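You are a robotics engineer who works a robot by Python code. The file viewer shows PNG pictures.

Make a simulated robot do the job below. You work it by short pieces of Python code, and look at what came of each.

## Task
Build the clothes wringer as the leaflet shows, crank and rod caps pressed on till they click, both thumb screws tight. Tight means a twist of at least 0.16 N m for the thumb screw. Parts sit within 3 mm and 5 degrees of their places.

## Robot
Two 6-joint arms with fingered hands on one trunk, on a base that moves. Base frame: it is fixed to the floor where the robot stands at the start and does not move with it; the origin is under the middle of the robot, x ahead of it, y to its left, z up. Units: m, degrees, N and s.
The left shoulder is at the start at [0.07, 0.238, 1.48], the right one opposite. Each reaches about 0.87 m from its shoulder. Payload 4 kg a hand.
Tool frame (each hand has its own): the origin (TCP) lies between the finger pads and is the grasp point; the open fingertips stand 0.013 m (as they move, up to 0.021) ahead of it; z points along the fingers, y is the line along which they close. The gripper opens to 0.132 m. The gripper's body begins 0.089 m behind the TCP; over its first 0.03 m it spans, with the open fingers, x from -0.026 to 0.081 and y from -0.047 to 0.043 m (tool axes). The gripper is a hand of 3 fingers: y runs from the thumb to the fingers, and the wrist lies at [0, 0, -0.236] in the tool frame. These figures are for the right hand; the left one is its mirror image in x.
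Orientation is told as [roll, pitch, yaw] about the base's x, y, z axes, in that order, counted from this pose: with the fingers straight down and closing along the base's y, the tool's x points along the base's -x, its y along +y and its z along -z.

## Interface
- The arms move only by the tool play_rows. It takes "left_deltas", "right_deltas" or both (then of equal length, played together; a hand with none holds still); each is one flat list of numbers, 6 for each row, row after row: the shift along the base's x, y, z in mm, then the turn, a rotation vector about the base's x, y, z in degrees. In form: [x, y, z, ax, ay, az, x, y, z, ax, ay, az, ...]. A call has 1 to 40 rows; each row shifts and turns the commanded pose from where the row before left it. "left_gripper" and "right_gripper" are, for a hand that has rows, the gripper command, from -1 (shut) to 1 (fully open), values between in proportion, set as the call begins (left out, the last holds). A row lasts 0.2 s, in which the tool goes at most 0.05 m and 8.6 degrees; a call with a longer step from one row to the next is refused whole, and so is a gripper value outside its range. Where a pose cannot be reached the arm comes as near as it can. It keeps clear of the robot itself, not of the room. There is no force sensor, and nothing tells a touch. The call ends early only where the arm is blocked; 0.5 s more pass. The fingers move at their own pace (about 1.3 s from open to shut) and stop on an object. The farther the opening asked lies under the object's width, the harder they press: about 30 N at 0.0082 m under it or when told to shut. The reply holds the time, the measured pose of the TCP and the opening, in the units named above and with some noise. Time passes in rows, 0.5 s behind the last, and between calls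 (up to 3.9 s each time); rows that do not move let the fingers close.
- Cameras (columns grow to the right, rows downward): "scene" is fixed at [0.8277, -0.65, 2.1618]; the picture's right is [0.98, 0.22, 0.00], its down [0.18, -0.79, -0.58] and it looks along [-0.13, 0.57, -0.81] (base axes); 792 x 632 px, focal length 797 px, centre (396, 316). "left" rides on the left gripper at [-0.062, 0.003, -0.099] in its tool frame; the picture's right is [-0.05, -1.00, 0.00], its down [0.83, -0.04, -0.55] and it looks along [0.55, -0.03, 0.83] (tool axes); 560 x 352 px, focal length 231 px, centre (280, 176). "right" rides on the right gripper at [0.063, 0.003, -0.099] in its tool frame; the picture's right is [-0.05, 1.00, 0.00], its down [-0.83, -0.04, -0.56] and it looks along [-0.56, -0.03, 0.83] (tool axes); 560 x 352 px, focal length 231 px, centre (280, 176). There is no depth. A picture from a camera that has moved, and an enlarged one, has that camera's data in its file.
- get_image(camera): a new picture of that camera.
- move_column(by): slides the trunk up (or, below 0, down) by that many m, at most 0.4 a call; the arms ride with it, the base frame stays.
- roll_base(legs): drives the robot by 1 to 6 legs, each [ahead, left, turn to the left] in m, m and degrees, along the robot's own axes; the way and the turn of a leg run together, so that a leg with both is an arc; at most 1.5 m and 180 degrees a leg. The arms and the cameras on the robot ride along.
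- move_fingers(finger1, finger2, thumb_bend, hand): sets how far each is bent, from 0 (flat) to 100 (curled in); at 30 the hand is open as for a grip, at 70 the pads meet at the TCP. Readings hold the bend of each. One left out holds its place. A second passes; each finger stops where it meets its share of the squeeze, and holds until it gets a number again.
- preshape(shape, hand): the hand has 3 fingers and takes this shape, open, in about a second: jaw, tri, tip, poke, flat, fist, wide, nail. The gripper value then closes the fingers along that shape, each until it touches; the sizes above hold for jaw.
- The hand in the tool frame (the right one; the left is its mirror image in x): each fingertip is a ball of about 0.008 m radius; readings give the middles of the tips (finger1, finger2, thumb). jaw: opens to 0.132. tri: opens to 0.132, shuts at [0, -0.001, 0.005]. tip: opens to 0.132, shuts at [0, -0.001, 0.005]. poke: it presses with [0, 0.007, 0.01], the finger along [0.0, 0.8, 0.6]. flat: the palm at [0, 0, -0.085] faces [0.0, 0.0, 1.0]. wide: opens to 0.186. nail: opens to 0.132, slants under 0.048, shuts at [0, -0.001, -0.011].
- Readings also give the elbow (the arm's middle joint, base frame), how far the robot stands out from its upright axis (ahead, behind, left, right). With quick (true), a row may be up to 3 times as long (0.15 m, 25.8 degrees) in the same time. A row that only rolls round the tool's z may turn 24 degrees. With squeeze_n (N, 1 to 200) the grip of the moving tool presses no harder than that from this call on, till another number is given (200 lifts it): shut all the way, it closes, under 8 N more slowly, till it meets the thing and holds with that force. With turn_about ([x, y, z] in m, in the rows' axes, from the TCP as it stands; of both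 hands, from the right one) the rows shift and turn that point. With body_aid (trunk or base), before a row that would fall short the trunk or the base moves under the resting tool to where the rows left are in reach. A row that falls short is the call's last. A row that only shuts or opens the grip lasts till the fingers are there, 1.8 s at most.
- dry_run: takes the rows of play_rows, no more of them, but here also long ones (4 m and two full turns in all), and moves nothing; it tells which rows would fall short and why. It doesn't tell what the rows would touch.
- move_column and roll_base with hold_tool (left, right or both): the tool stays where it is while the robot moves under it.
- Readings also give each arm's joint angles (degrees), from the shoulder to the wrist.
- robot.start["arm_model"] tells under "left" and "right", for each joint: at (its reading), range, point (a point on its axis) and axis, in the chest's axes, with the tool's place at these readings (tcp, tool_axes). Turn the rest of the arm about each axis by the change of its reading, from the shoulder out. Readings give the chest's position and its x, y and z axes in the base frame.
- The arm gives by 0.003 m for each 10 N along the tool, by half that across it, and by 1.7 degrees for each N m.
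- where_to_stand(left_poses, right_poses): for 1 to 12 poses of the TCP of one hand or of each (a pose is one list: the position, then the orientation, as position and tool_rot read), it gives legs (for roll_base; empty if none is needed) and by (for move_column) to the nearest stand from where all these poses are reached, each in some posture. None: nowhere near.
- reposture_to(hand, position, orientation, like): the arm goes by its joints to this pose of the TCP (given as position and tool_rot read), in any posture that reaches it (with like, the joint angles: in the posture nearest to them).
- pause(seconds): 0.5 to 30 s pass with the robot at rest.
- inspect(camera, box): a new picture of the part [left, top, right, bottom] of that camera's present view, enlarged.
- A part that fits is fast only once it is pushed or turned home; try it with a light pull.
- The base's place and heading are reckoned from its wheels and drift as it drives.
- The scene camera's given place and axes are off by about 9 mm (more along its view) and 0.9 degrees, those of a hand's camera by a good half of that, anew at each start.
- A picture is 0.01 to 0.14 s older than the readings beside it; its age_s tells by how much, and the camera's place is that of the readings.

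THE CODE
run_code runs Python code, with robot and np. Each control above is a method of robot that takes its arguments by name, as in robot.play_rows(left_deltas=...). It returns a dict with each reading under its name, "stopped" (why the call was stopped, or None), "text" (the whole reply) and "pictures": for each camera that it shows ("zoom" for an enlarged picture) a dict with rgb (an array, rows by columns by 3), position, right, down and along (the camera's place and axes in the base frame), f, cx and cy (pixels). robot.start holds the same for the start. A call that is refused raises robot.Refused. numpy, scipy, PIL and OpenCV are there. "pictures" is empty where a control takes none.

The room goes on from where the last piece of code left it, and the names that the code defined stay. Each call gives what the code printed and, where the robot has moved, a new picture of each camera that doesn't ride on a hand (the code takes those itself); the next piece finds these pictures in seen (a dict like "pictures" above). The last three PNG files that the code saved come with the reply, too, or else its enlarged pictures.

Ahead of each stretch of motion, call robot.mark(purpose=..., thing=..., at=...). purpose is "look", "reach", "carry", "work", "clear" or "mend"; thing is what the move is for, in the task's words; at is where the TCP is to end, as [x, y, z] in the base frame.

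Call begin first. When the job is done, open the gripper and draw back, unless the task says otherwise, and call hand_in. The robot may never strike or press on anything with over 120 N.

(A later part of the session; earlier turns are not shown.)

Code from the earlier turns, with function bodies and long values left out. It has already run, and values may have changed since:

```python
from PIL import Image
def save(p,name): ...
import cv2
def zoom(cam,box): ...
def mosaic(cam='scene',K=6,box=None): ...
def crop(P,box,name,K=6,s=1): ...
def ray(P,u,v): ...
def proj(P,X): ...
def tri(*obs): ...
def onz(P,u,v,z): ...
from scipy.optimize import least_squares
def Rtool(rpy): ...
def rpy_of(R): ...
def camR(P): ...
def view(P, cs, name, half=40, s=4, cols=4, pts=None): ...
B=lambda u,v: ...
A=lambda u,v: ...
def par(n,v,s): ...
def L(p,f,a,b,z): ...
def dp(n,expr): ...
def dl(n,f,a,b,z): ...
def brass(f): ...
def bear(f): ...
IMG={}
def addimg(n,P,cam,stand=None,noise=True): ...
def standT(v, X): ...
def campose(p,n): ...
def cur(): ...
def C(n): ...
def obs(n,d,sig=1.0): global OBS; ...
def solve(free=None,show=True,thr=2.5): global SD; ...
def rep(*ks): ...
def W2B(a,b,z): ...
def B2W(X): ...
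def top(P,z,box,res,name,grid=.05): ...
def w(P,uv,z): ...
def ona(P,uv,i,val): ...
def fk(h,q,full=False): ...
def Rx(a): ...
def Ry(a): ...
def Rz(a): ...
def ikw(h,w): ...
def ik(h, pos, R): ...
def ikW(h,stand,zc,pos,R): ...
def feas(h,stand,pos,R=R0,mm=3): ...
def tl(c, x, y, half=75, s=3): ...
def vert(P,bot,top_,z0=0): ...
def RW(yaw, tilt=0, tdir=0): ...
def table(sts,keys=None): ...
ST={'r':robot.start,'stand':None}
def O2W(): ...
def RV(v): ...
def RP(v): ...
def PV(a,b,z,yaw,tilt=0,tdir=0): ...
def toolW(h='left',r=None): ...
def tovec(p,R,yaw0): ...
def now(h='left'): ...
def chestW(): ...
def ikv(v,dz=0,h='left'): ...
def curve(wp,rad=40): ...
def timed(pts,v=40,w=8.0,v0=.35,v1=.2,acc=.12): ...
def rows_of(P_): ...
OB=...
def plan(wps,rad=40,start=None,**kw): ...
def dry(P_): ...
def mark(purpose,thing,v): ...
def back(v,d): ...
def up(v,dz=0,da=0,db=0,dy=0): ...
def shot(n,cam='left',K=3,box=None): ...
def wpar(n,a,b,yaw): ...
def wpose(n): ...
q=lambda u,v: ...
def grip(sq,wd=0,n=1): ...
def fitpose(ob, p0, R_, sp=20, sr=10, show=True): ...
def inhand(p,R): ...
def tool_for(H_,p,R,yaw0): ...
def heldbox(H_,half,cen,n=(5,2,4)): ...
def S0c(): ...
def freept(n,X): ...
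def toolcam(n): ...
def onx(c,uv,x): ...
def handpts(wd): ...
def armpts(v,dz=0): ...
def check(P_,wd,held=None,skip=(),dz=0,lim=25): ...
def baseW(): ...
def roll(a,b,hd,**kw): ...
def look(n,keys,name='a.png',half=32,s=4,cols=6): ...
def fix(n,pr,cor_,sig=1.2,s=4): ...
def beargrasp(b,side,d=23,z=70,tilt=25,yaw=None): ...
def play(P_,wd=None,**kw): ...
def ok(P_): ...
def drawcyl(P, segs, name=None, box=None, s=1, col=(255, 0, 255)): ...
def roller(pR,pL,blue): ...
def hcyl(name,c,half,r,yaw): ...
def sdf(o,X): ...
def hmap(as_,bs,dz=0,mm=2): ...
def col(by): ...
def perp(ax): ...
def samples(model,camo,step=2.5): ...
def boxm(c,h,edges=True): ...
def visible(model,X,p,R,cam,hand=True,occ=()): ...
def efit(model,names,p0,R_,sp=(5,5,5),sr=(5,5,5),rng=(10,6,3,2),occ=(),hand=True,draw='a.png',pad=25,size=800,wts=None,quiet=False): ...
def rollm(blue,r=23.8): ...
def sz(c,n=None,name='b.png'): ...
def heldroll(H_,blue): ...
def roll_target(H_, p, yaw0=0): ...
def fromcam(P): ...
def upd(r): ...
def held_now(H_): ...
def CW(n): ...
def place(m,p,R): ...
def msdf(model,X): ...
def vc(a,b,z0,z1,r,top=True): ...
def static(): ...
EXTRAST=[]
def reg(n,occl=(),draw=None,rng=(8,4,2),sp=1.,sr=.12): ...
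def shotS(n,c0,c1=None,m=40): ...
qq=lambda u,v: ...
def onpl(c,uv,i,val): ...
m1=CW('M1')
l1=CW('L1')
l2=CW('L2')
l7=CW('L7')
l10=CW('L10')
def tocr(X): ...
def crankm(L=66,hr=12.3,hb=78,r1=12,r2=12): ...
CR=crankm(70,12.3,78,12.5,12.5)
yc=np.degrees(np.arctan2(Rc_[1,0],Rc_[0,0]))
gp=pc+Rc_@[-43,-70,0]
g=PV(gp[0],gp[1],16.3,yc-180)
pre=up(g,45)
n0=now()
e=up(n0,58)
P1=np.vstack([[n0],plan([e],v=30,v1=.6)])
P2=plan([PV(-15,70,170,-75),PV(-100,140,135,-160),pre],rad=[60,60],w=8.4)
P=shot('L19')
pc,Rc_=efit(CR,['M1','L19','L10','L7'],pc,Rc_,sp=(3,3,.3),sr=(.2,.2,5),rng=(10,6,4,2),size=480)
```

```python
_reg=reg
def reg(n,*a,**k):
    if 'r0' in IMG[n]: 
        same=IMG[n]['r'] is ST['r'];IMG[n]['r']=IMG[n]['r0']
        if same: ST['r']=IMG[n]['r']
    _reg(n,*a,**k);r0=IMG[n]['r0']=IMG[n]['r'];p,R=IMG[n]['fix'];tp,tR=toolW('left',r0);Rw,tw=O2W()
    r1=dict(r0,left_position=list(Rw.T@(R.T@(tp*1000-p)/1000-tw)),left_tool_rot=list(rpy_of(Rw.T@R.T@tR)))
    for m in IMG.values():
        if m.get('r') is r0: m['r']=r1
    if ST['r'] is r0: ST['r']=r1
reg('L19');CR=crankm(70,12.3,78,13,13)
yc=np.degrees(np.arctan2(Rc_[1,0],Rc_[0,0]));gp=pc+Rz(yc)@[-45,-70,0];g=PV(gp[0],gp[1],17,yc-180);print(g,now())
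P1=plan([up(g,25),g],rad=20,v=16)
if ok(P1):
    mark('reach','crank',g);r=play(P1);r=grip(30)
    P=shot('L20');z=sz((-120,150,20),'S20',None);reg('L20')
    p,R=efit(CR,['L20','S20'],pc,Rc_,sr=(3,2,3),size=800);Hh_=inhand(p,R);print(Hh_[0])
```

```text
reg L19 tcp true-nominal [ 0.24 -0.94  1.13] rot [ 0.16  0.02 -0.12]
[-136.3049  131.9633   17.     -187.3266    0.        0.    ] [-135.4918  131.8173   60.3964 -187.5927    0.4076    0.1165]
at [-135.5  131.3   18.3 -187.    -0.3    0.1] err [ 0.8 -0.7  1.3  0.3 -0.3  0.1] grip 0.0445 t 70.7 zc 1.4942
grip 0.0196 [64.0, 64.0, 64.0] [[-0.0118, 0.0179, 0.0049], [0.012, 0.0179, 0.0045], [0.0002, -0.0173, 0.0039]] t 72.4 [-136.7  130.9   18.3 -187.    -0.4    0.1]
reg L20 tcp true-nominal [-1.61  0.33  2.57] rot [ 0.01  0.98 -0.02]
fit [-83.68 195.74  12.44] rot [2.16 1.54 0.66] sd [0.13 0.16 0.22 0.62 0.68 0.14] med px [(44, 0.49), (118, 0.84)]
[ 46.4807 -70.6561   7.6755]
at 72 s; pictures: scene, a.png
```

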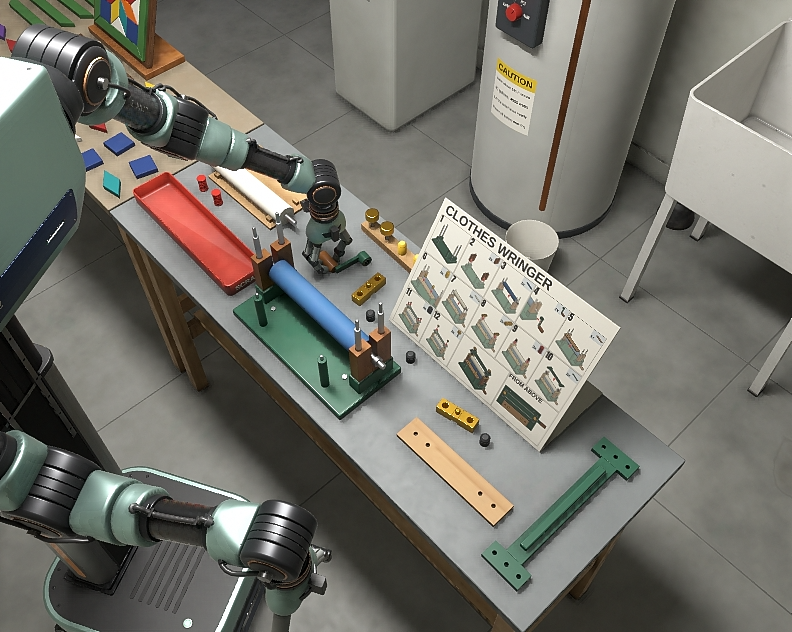

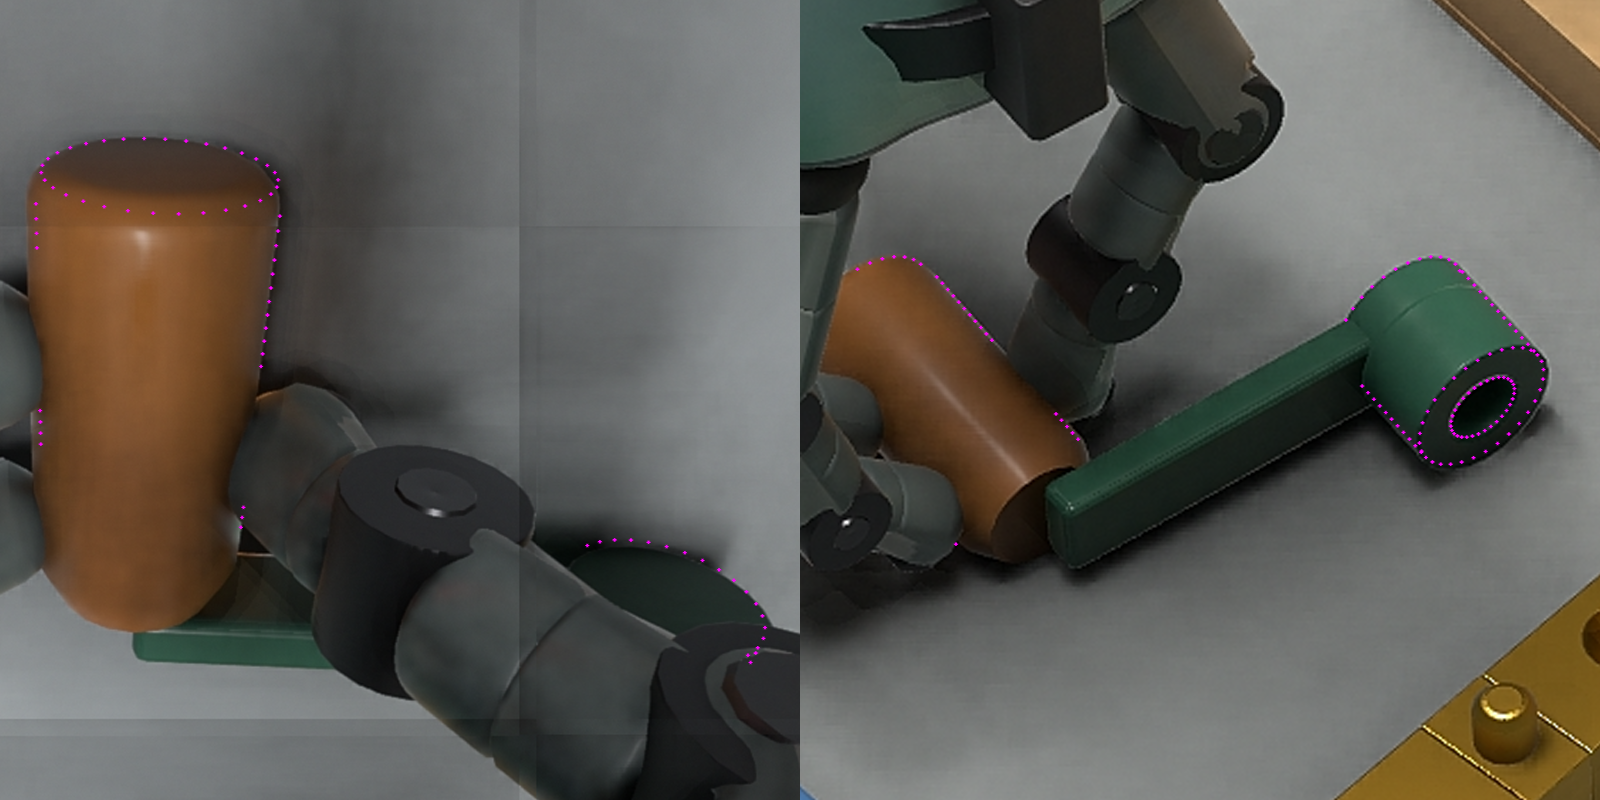

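```python
import inspect as _i
_ls=least_squares
def irls(f,x,fs):
    # robust on the edge residuals only; the last six are priors
    for _ in range(4):
        r_=f(x);w_=1/np.sqrt(1+(r_/fs)**2);w_[-6:]=1;s=_ls(lambda x:f(x)*w_,x);x=s.x
    return s
def least_squares(f,x0,**kw):
    if kw.get('loss')=='cauchy': return irls(f,x0,kw['f_scale'])
    return _ls(f,x0,**kw)
_reg.__defaults__=((),None,(8,4,2),.6,.03)
reg('L19');reg('L20')
p,R=efit(CR,['L20','S20'],pc,Rc_,sr=(1,.5,1),draw=None);Hh_=inhand(p,R);print(Hh_[0],now())
def heldcr(H_):
    m=np.array([[x,0,0,12.3] for x in(-6,-12,-18)]+[[-21,y,0,7] for y in(-15,-30,-45,-60)]+[[x,-70,0,13] for x in(-36,-50,-66)],float);return np.c_[m[:,:3]@H_[1].T+H_[0],m[:,3]]
held=heldcr(Hh_);del OB['crank'],OB['hub']
tgt=tool_for(Hh_,(203,0,98.3),Rz(180),0);print(tgt);n0=now()
P1=plan([up(n0,50),PV(-20,135,170,-130),PV(170,125,165,-62),PV(265,85,115,-10),tgt],rad=[45,120,80,30],w=8.4)
check(P1,20,held,skip=['table']);print(ok(P1))
```

```text
reg L19 tcp true-nominal [ 0.29 -0.99  0.95] rot [ 0.01  0.01 -0.04]
reg L20 tcp true-nominal [-1.32  0.25  0.29] rot [ 0.01  0.   -0.  ]
fit [-83.35 195.53  12.82] rot [-0.34  0.04  1.02] sd [0.09 0.1  0.14 0.55 0.44 0.09] med px [(42, 0.57), (120, 0.84)]
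[ 46.4282 -70.5071   5.939 ] [-138.033   131.196    18.5598 -186.9706   -0.3683    0.1334]
[250.2871  69.9046 104.5748  -0.663    0.4335  -0.5681]
rows 26 clear {'bR': (0, 21.0, 49), 'rodRB': (12, 21.0, 49), 'blueshaft': (7, 26.0, 49)} | joint margin -99.0 at 23 None q7 [-157, -42, 52]
True
at 72 s; pictures: scene
```

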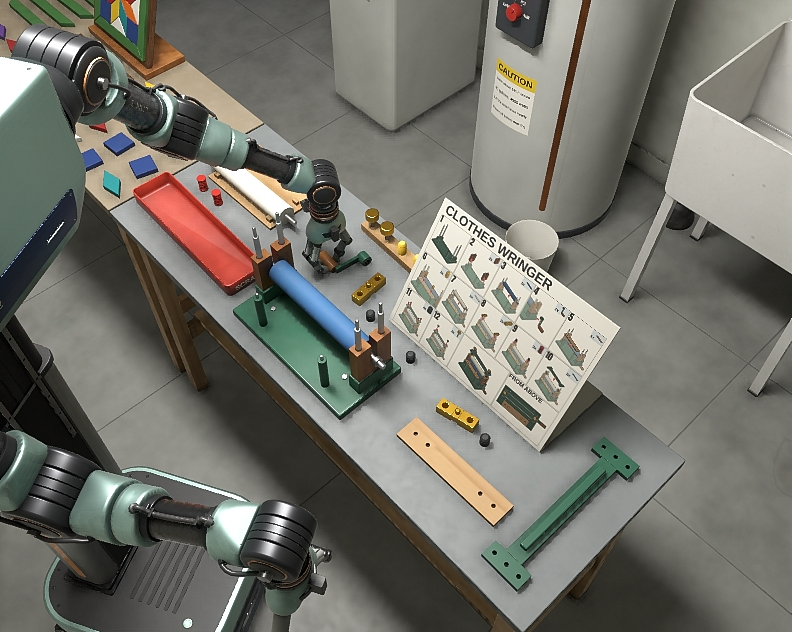

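```python
P1=plan([up(n0,50),PV(-20,135,172,-130),PV(190,130,178,-62),PV(256,92,176,-14),up(tgt,70)],rad=[45,120,80,20],w=8.4)
check(P1,20,held,skip=['table']);check(plan([tgt],start=up(tgt,70)),20,held,dz=-.07)
if ok(P1):
    mark('carry','crank',tgt);r=play(P1);r=col(-.07)
    P=shot('L21');save(P,'c.png');z=sz((215,20,100),'S21',None)
    reg('L21',place(CR,*held_now(Hh_)))
    p,R=efit(CR,['L21','S21'],*held_now(Hh_),sr=(3,2,2),size=800);print(inhand(p,R)[0])
```

```text
rows 26 clear {'bR': (15, 21.3, 49), 'rodRB': (17, 21.3, 49)} | joint margin 16.1 at 22 [ 37.  12.  45.   9. -83.  33.] q7 [-157, -42, 54]
rows 4 clear {'blueshaft': (7, 4.0, 49)} | joint margin 16.2 at 0 [ 32.  11.  66.   8. -99.  55.] q7 [55, 54, 54]
at [254.3  70.  173.6  -0.8   0.4  -0.5] err [ 4.   0.1 -0.9 -0.1 -0.1  0. ] grip 0.0196 t 78.2 zc 1.4947
col -0.07 [252.9  70.3 103.4  -0.7   0.5  -0.5] zc 1.4224 t 79.6
reg L21 tcp true-nominal [ 1.21 -0.15 -0.39] rot [ 0.03 -0.01 -0.02]
fit [207.09   0.71  96.99] rot [-1.76 -2.27 -0.27] sd [0.11 0.1  0.29 0.42 0.52 0.1 ] med px [(47, 0.59), (99, 0.78)]
[ 45.9977 -70.1516   5.7848]
at 80 s; pictures: scene, c.png, a.png
```

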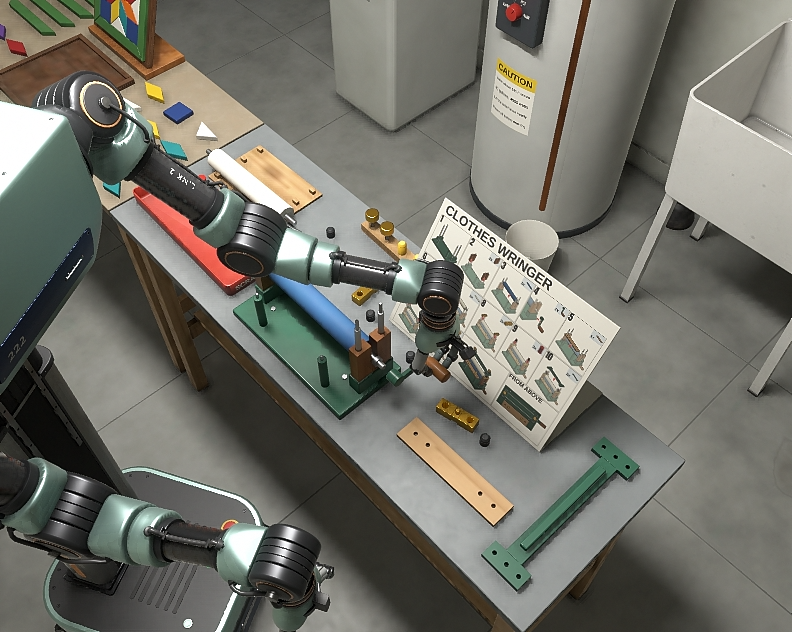

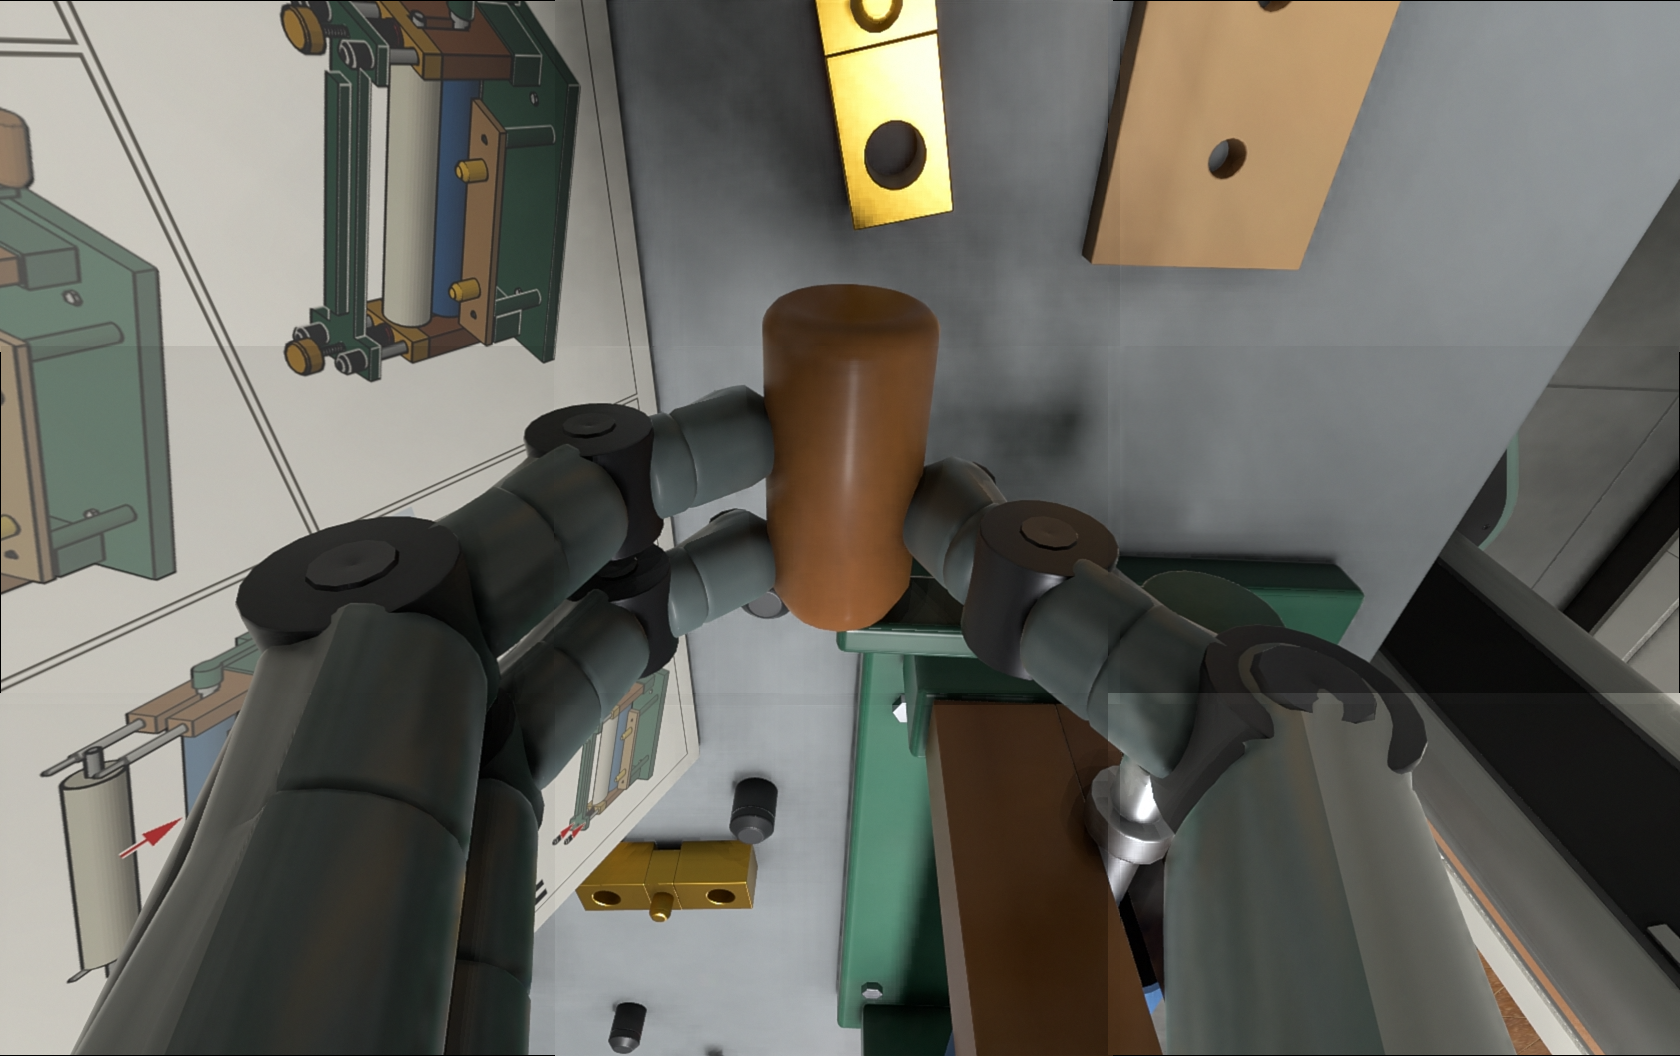

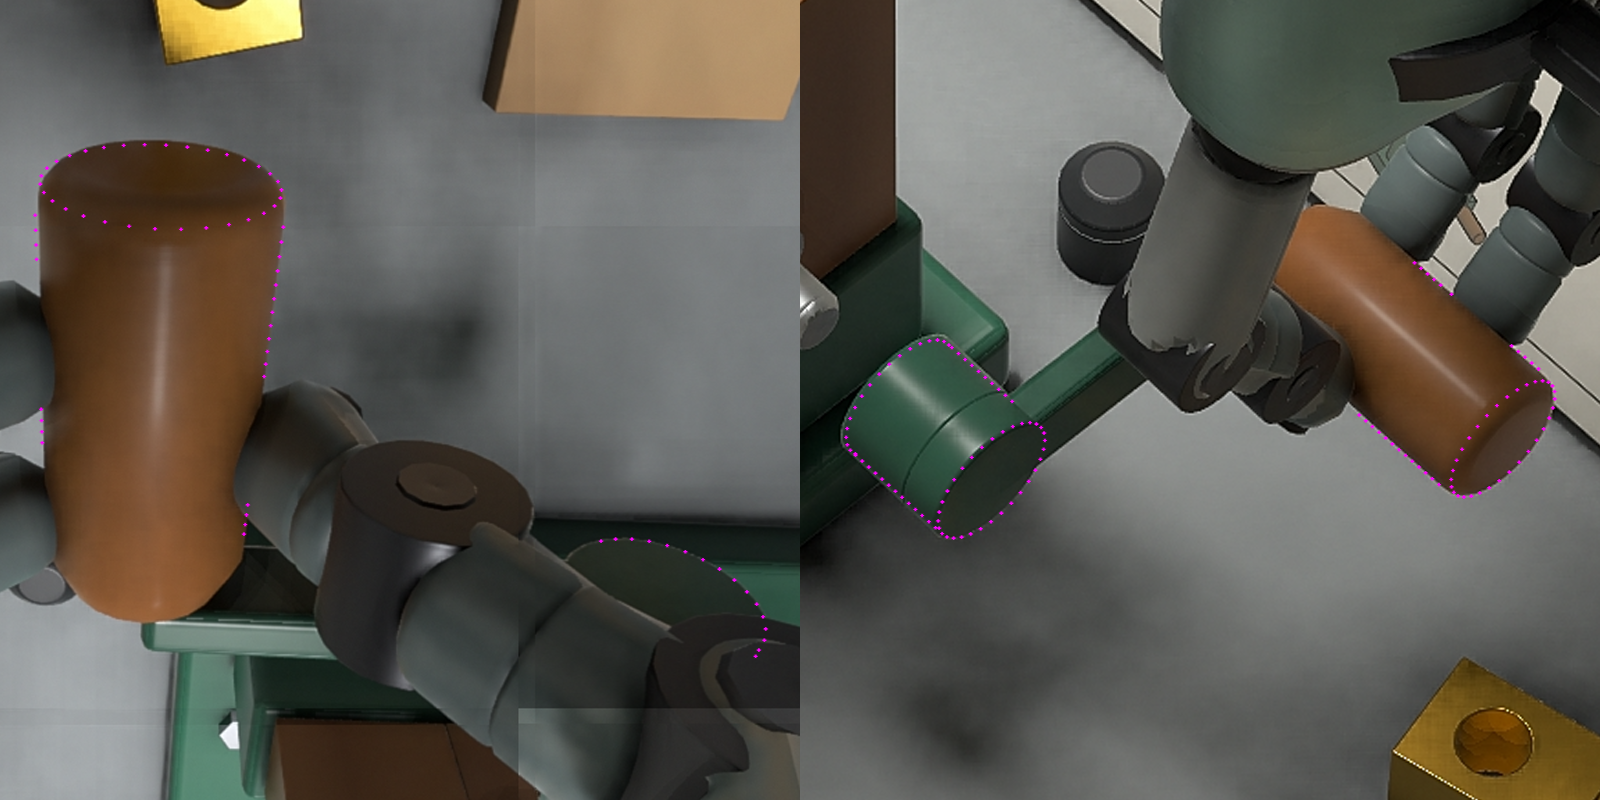

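```python
z=sz((205,15,98),'S21',None)
a_=IMG['L20']['P']['rgb'][270:690,740:1320];b_=IMG['L21']['P']['rgb'][270:690,740:1320]
def eg(im): g_=cv2.GaussianBlur(np.sqrt(im.astype(np.float32)+8),(0,0),1);return np.clip(np.linalg.norm(np.hypot(cv2.Sobel(g_,-1,1,0),cv2.Sobel(g_,-1,0,1)),axis=2)*60,0,255).astype(np.uint8)
Image.fromarray(cv2.resize(np.dstack([eg(a_),eg(b_),eg(b_)]),None,fx=2,fy=2,interpolation=cv2.INTER_CUBIC)).save('c.png')
def crankm(L=70,hr=12.1,rh=12.8,hb=77.5):
    return [('cyl',(-1,0,0),(-23,0,0),hr),('circ',(-.4,0,0),(1,0,0),hr),('circ',(0,0,0),(1,0,0),6.3),('circ',(-23.5,0,0),(1,0,0),hr)]+boxm((-20.7,-L/2-2,0),(3,L/2+2,7),False)+[('cyl',(-31,-L,0),(-hb+4,-L,0),rh),('circ',(-hb+1.5,-L,0),(1,0,0),rh-.7)]
for kw in[dict(),dict(rh=12.5),dict(rh=12.5,hb=78.5),dict(rh=12.8,hb=78.5),dict(rh=12.5,hr=12.4,hb=78.5)]:
    print(kw);efit(crankm(**kw),['L21','S21'],*held_now(Hh_),sr=(3,3,2),draw=None,rng=(6,3,2));efit(crankm(**kw),['M1','L19','L10','L7'],pc,Rz(yc),sr=(3,3,2),draw=None,rng=(6,3,2))
STUB=[('cyl',(160,0,0),(168,0,0),6),('cyl',(168,0,0),(174,0,0),10),('circ',(168,0,0),(1,0,0),10),('circ',(174,0,0),(1,0,0),10),('cyl',(174,0,0),(188,0,0),6),('circ',(189,0,0),(1,0,0),4.8)]
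STUB=place(STUB,np.array([-174.,0,0]),np.eye(3))
ps,Rs_=efit(STUB,['L21','S21'],(173.3,-.4,98.3),np.eye(3),sp=(2,2,2),sr=.01,size=600,occ=['bR'])
```

```text
{}
fit [206.98   0.88  96.58] rot [-1.2  -2.37 -0.56] sd [0.15 0.14 0.36 0.44 0.54 0.13] med px [(41, 0.51), (101, 0.66)]
fit [-82.85 195.76  12.84] rot [0.83 0.5  0.74] sd [0.07 0.09 0.12 0.3  0.31 0.09] med px [(152, 0.59), (76, 0.56), (157, 0.8), (157, 0.62)]
{'rh': 12.5}
fit [207.13   0.95  96.66] rot [-1.4  -2.9  -0.82] sd [0.15 0.14 0.36 0.45 0.53 0.13] med px [(43, 0.59), (93, 0.96)]
fit [-82.9 195.7  12.8] rot [1.33 0.59 0.18] sd [0.06 0.08 0.12 0.31 0.33 0.09] med px [(142, 0.77), (58, 0.46), (157, 0.97), (159, 0.73)]
{'rh': 12.5, 'hb': 78.5}
fit [206.89   0.43  96.44] rot [-0.85 -2.71 -0.3 ] sd [0.12 0.12 0.31 0.44 0.51 0.11] med px [(47, 0.47), (100, 0.82)]
fit [-82.71 196.09  12.83] rot [ 0.58 -0.11  0.66] sd [0.06 0.08 0.12 0.28 0.3  0.08] med px [(159, 0.68), (61, 0.32), (159, 0.77), (161, 0.56)]
{'rh': 12.8, 'hb': 78.5}
fit [206.58   0.63  95.9 ] rot [-0.71 -2.54 -0.31] sd [0.16 0.15 0.36 0.42 0.49 0.14] med px [(50, 0.62), (100, 0.57)]
fit [-82.76 196.    12.84] rot [0.89 0.29 0.92] sd [0.06 0.08 0.12 0.28 0.3  0.08] med px [(156, 0.66), (85, 0.53), (159, 0.95), (162, 0.49)]
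{'rh': 12.5, 'hr': 12.4, 'hb': 78.5}
fit [206.83   0.63  96.96] rot [-0.14 -1.69 -0.46] sd [0.11 0.11 0.3  0.4  0.49 0.1 ] med px [(49, 0.75), (110, 0.7)]
fit [-82.64 195.95  12.69] rot [ 0.21 -0.33  0.55] sd [0.06 0.08 0.11 0.26 0.28 0.08] med px [(158, 0.46), (62, 0.33), (160, 0.73), (165, 0.5)]
fit [173.79  -0.87  99.31] rot [ 0. -0. -0.] sd [0.64 0.56 1.33 0.03 0.03 0.03] med px [(4, 0.72), (77, 0.26)]
at 80 s; pictures: c.png, a.png
```

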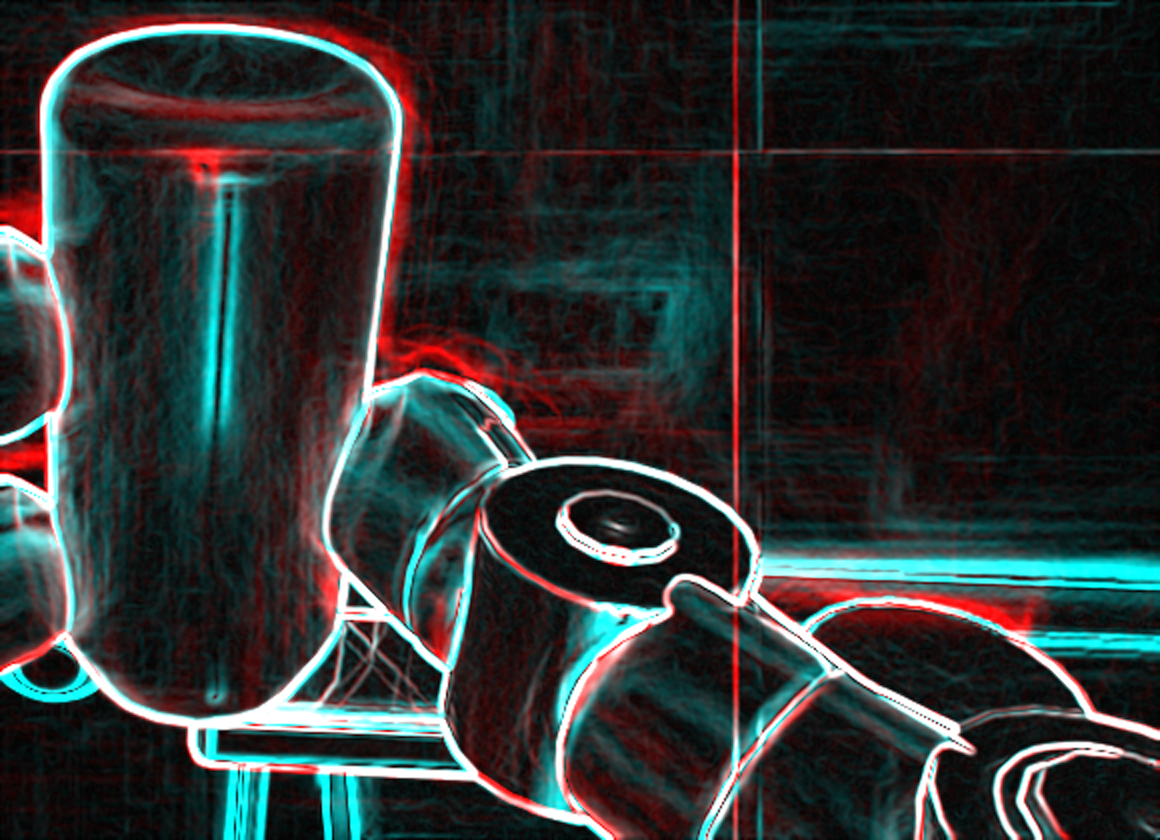

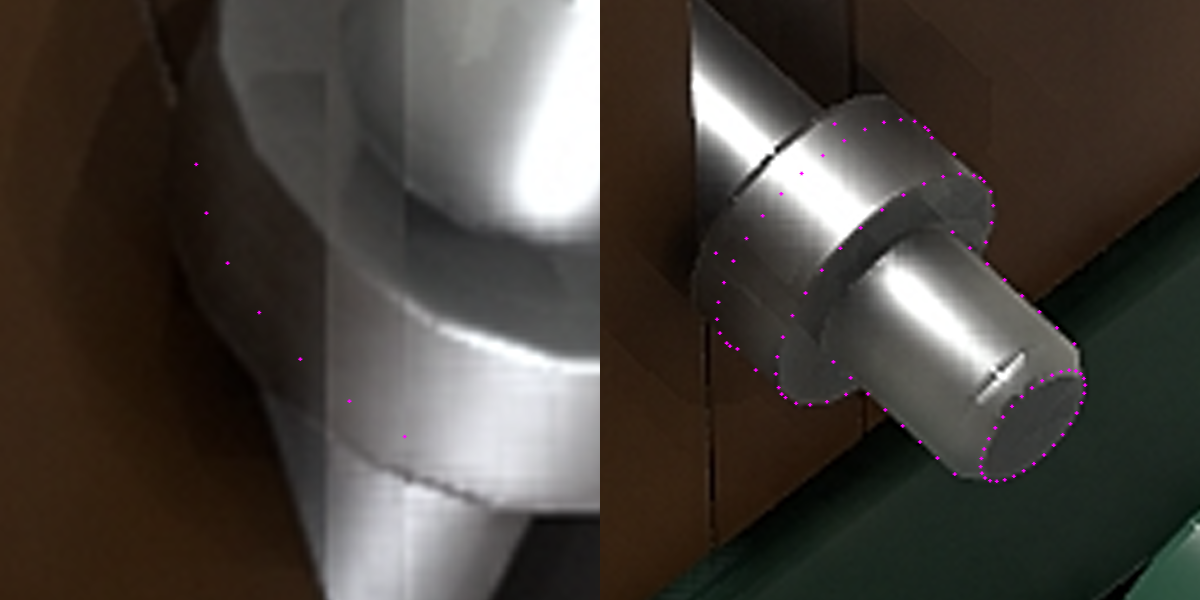

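```python
CR=crankm(rh=12.5,hr=12.4,hb=78.5)
p,R=efit(CR,['L21','S21'],*held_now(Hh_),sr=(1,1,1),draw=None,rng=(6,3,2));Hh_=inhand(p,R)
def crank_target(H_,face,spin=None):
    p,R=held_now(H_);k=np.cross(R[:,0],[-1,0,0]);R=RV(np.degrees(k))@R
    if spin is not None: R=Rx(spin)@R
    return tool_for(H_,face,R,0)
t1=crank_target(Hh_,(191.5,-.45,98.3));print(now(),t1)
P1=plan([t1],v=7)
mark('carry','crank',t1);r=play(P1)
P=shot('L22');z=sz((205,15,98),'S22');reg('L22',place(CR,*held_now(Hh_)))
p,R=efit(CR,['L22','S22'],*held_now(Hh_),sr=(.5,.5,.5),size=600,rng=(6,3,2));print(inhand(p,R)[0],R[:,0])
```

```text
fit [206.83   0.64  97.01] rot [-0.07 -1.57 -0.47] sd [0.11 0.11 0.3  0.39 0.48 0.1 ] med px [(49, 0.73), (111, 0.64)]
[254.0656  70.1926 102.9828  -0.7655   0.4688  -0.492 ] [238.1905  69.5673 103.0126  -0.2053   2.0049  -0.4799]
at [237.9  69.3 103.   -0.3   1.8  -0.4] err [-0.2 -0.2 -0.1 -0.1 -0.2  0.1] grip 0.0196 t 80.8 zc 1.4224
reg L22 tcp true-nominal [0.85 0.21 0.07] rot [ 0.02 -0.01 -0.01]
fit [191.82  -0.49  97.71] rot [ 0.21  0.08 -0.04] sd [0.12 0.11 0.29 0.41 0.49 0.11] med px [(43, 0.62), (102, 0.88)]
[ 46.4189 -70.3379   6.3037] [-1.      0.0024 -0.002 ]
at 81 s; pictures: scene, b.png, a.png
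```

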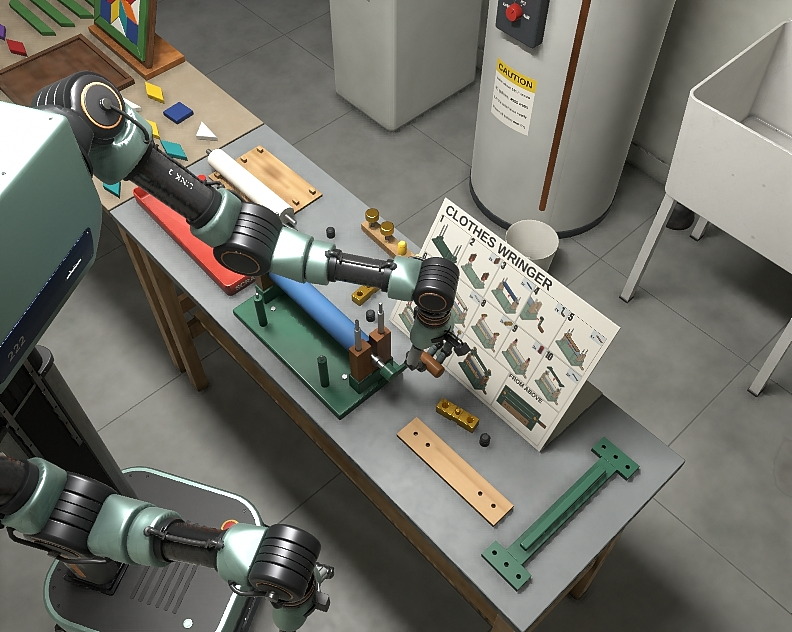

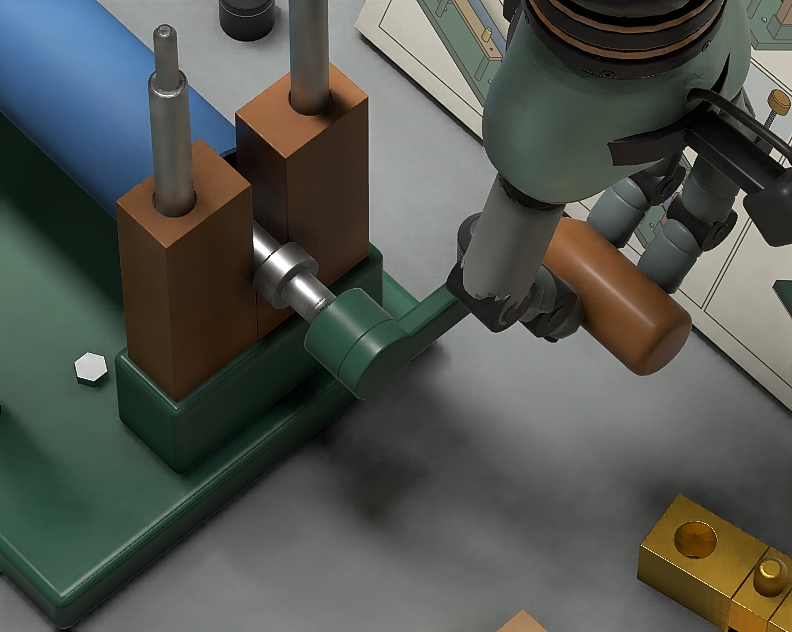

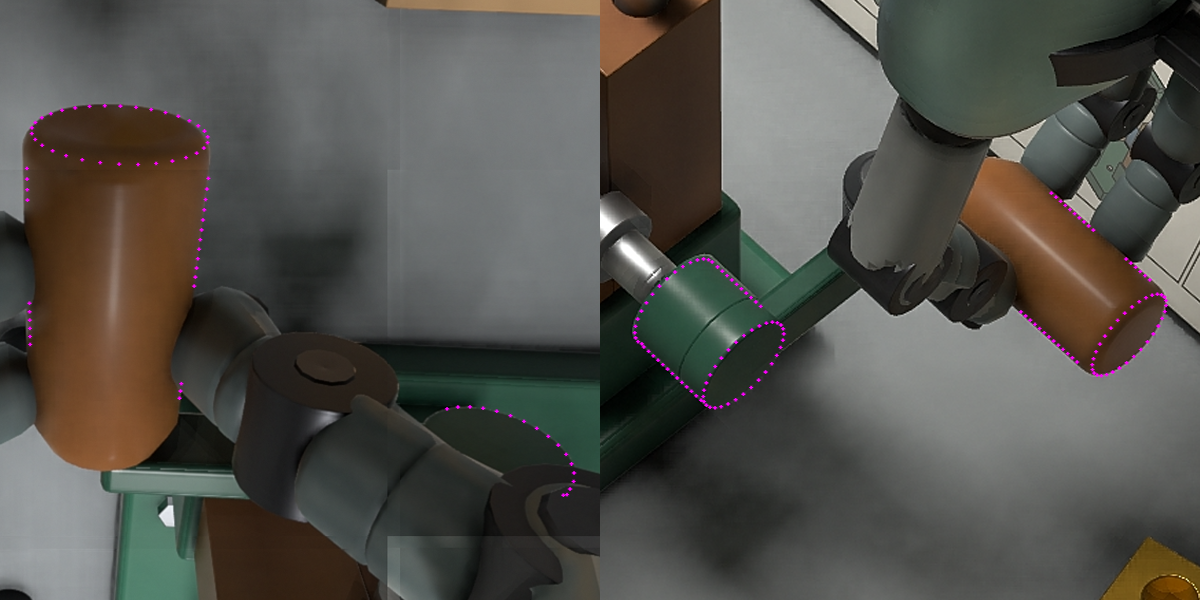

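```python
Hh_=inhand(p,R);n0=now();t1=up(n0,.5,-2,0);t2=up(n0,.5,-21,0)
P1=plan([t1,t2],rad=1,v=3.5,v0=.6,v1=.5)
mark('work','crank',t2);r=play(P1)
P=shot('L23');z=sz((205,15,98),'S23');reg('L23',place(CR,*held_now(Hh_)))
p,R=efit(CR,['L23','S23'],*held_now(Hh_),sr=(1,1,2),size=600,rng=(12,6,3,2),occ=['bR']);print(inhand(p,R)[0],R[:,0],r['left_fingertips'])
```

```text
at [220.4  69.6 103.2  -0.2   1.5  -0.4] err [ 2.6  0.1 -0.4  0.1 -0.3  0. ] grip 0.0196 t 82.7 zc 1.4222
reg L23 tcp true-nominal [-0.91  0.18  1.05] rot [ 0.02  0.02 -0.  ]
fit [173.03  -0.61  97.56] rot [ 0.66 -0.12  0.07] sd [0.1  0.09 0.25 0.35 0.51 0.08] med px [(47, 0.48), (102, 0.82)]
[ 46.0069 -70.6492   7.3687] [-1.     -0.     -0.0095] [[-0.0118, 0.0179, 0.0049], [0.012, 0.0179, 0.0045], [0.0002, -0.0173, 0.0039]]
at 83 s; pictures: scene, b.png, a.png
```

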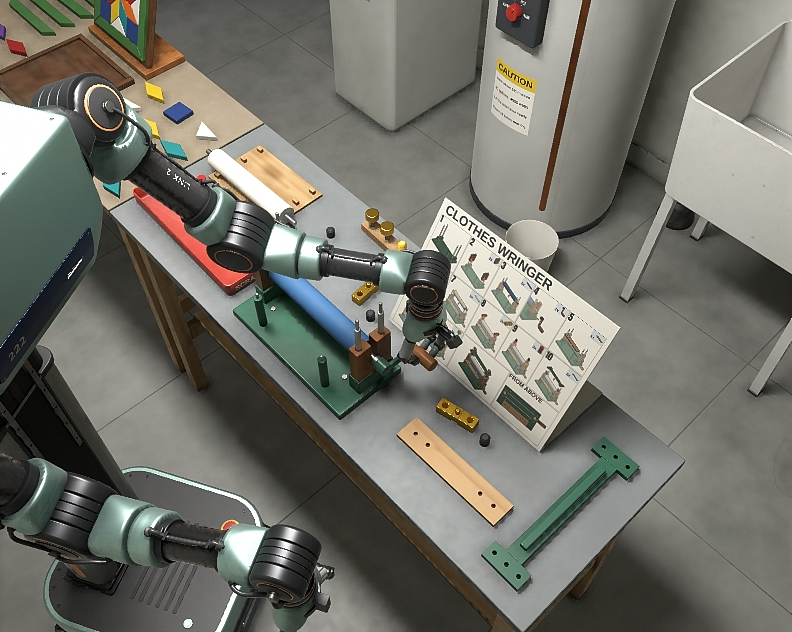

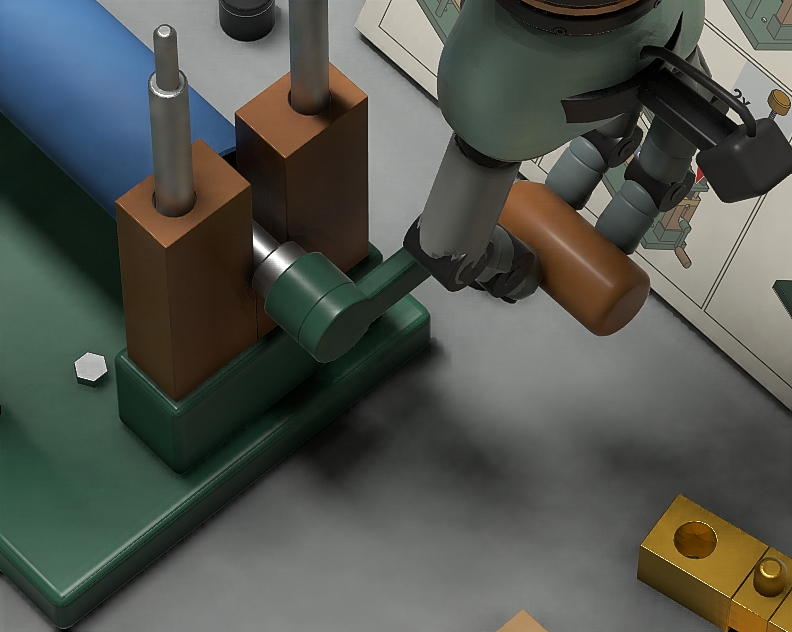

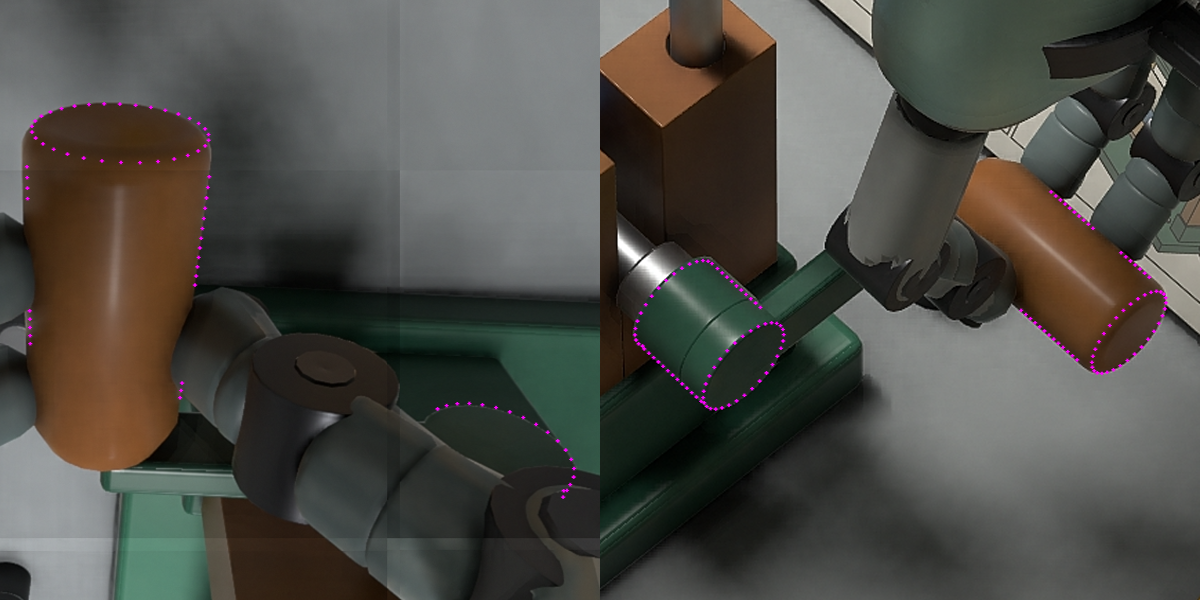

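```python
t2=up(now(),0,-9,0);P1=plan([t2],v=2.2,v0=.8,v1=.6)
mark('work','crank',t2);r=play(P1)
P=shot('L24');z=sz((205,15,98),'S24',None);reg('L24',place(CR,*held_now(Hh_)))
p,R=efit(CR,['L24','S24'],*held_now(Hh_),sr=(1,1,2),size=600,rng=(14,6,3,2),occ=['bR']);print(inhand(p,R)[0],R[:,0],r['left_fingertips'])
def strip(ns,box,s,name='b.png'): Image.fromarray(np.hstack([cv2.resize(IMG[n]['P']['rgb'][box[1]:box[3],box[0]:box[2]],None,fx=s,fy=s,interpolation=cv2.INTER_CUBIC) for n in ns])).save(name)
strip(['S22','S23','S24'],[225,205,375,365],4)
```

```text
at [217.5  70.1 104.   -0.4   1.   -0.6] err [ 7.   0.3 -0.2 -0.2 -0.5 -0.2] grip 0.0196 t 84.2 zc 1.4232
reg L24 tcp true-nominal [-0.59 -0.02  1.68] rot [ 0.02  0.04 -0.02]
fit [171.24  -0.23  98.39] rot [1.01 0.5  0.37] sd [0.09 0.08 0.22 0.34 0.49 0.08] med px [(49, 0.33), (107, 0.92)]
[ 44.9855 -70.7575   7.3908] [-1.     -0.001  -0.0065] [[-0.0118, 0.0179, 0.0049], [0.012, 0.0179, 0.0045], [0.0002, -0.0173, 0.0039]]
at 84 s; pictures: scene, a.png, b.png
```

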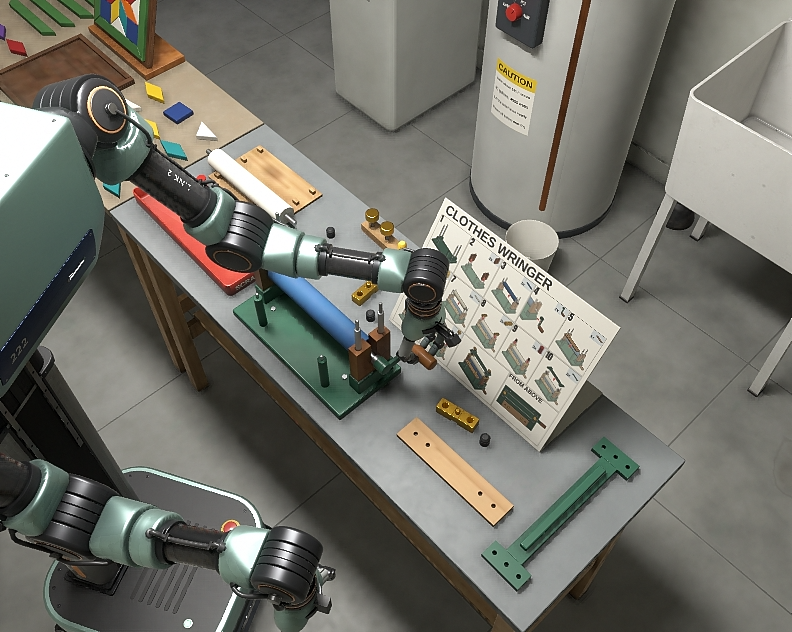

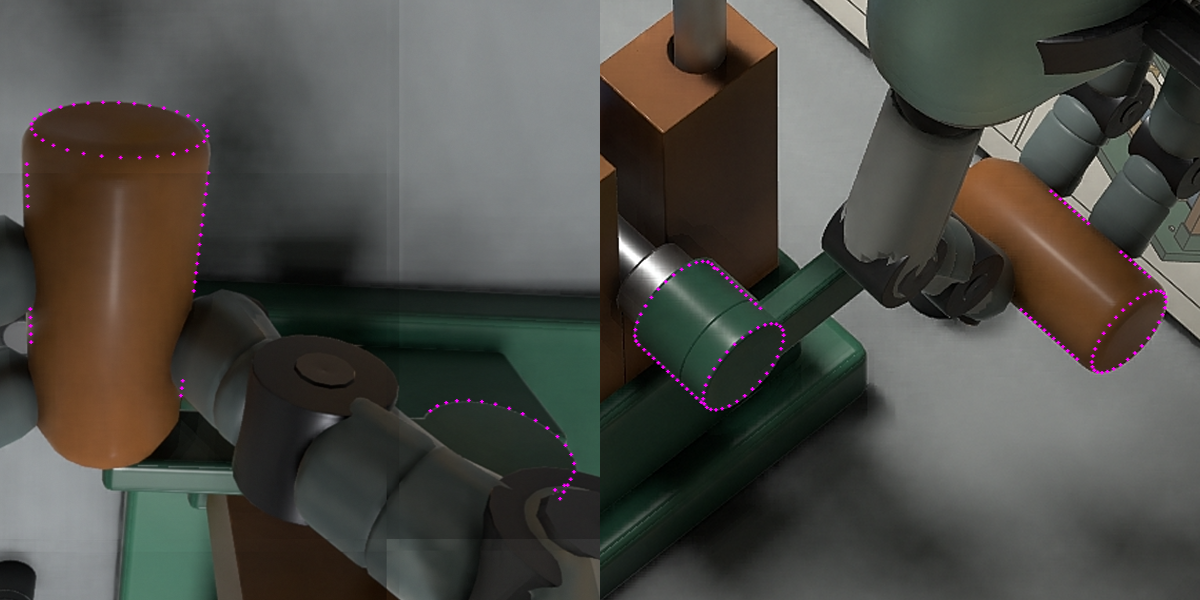

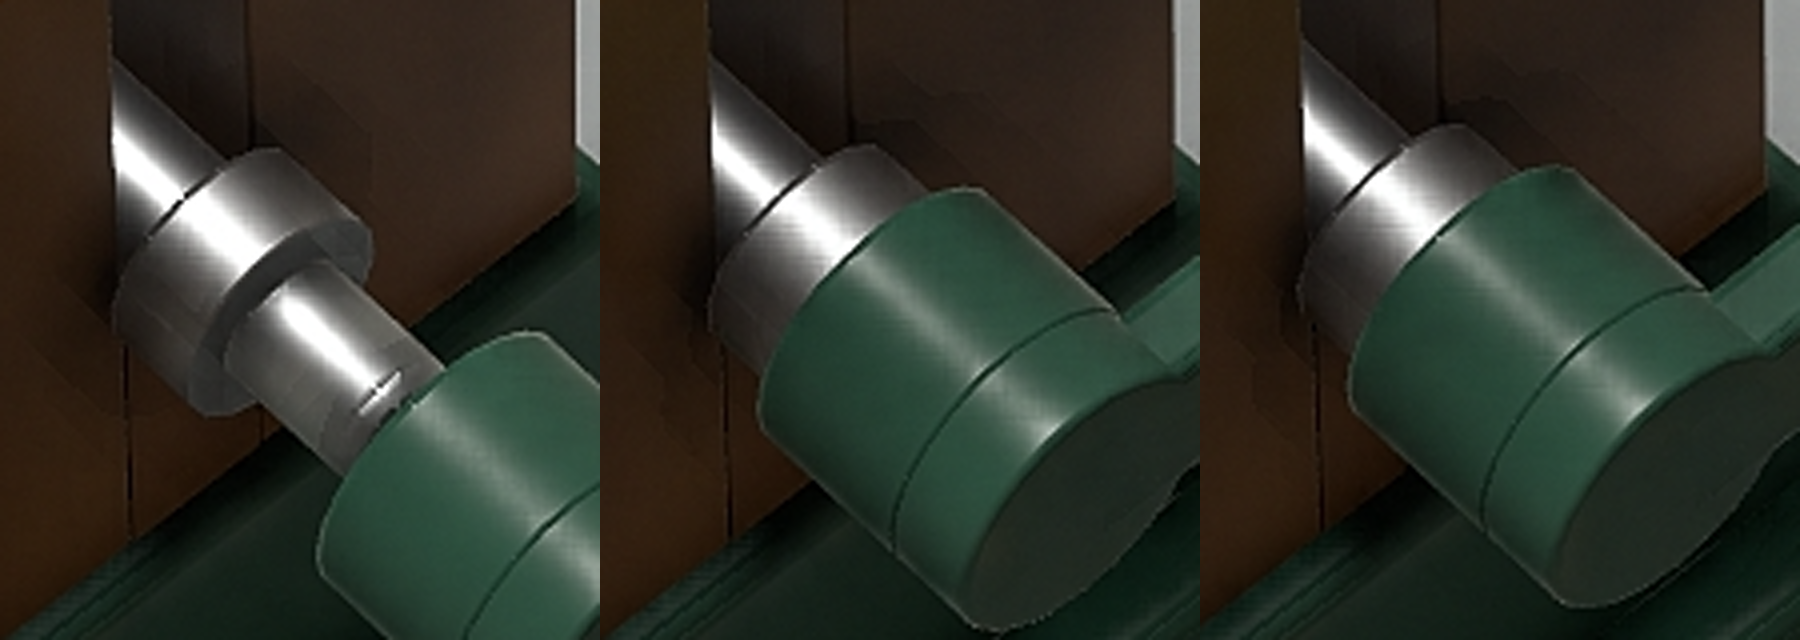

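```python
X1=(1,0,0)
def ringfit(n,x,r,solid,b=-.45,z=98.3,sil=None):
    m=[('circ',(0,0,0),X1,r)]+[('scyl',(a0-x,0,0),(a1-x,0,0),rr) for a0,a1,rr in solid]+([('cyl',(sil[0]-x,0,0),(sil[1]-x,0,0),r)] if sil else [])
    p,_=efit(m,[n],(x,b,z),np.eye(3),sp=(3,2,.01),sr=.01,rng=(4,2,1.5),draw=None,occ=['bR'],hand=False,quiet=True);return p.round(2)
print('S22 collar back',ringfit('S22',165.3,10,[(165.3,173.3,10),(150,188,6)],sil=(165.3,173.3)),'front',ringfit('S22',173.3,10,[(165.3,173.3,10),(150,188,6)],sil=(165.3,173.3)))
for n,d in(('S23',-.7),('S24',-2.5)):
    so=[(165.3+d,173.3+d,10),(150,188,6),(173.6+d,197+d,12.4)]
    print(n,'collar back',ringfit(n,165.3+d,10,so,sil=(165.3+d,172+d)),'hub front',ringfit(n,173.6+d,12.4,so,sil=(173.6+d,190+d)),'groove',ringfit(n,190.6+d,12.4,so,sil=(173.6+d,190+d)),'back',ringfit(n,197.5+d,12.4,so,sil=(173.6+d,190+d)))
Image.fromarray(IMG['L24']['P']['rgb'][560:1000,1000:1400]).resize((800,880)).save('a.png')
```

```text
S22 collar back [164.57  -0.46  98.3 ] front [173.29  -0.39  98.3 ]
S23 collar back [164.16  -0.46  98.3 ] hub front [173.01   0.07  98.3 ] groove [189.06   0.04  98.3 ] back [197.08  -0.95  98.3 ]
S24 collar back [162.18   0.19  98.3 ] hub front [171.    -0.11  98.3 ] groove [187.15  -0.16  98.3 ] back [194.94  -0.16  98.3 ]
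at 84 s; pictures: a.png
```

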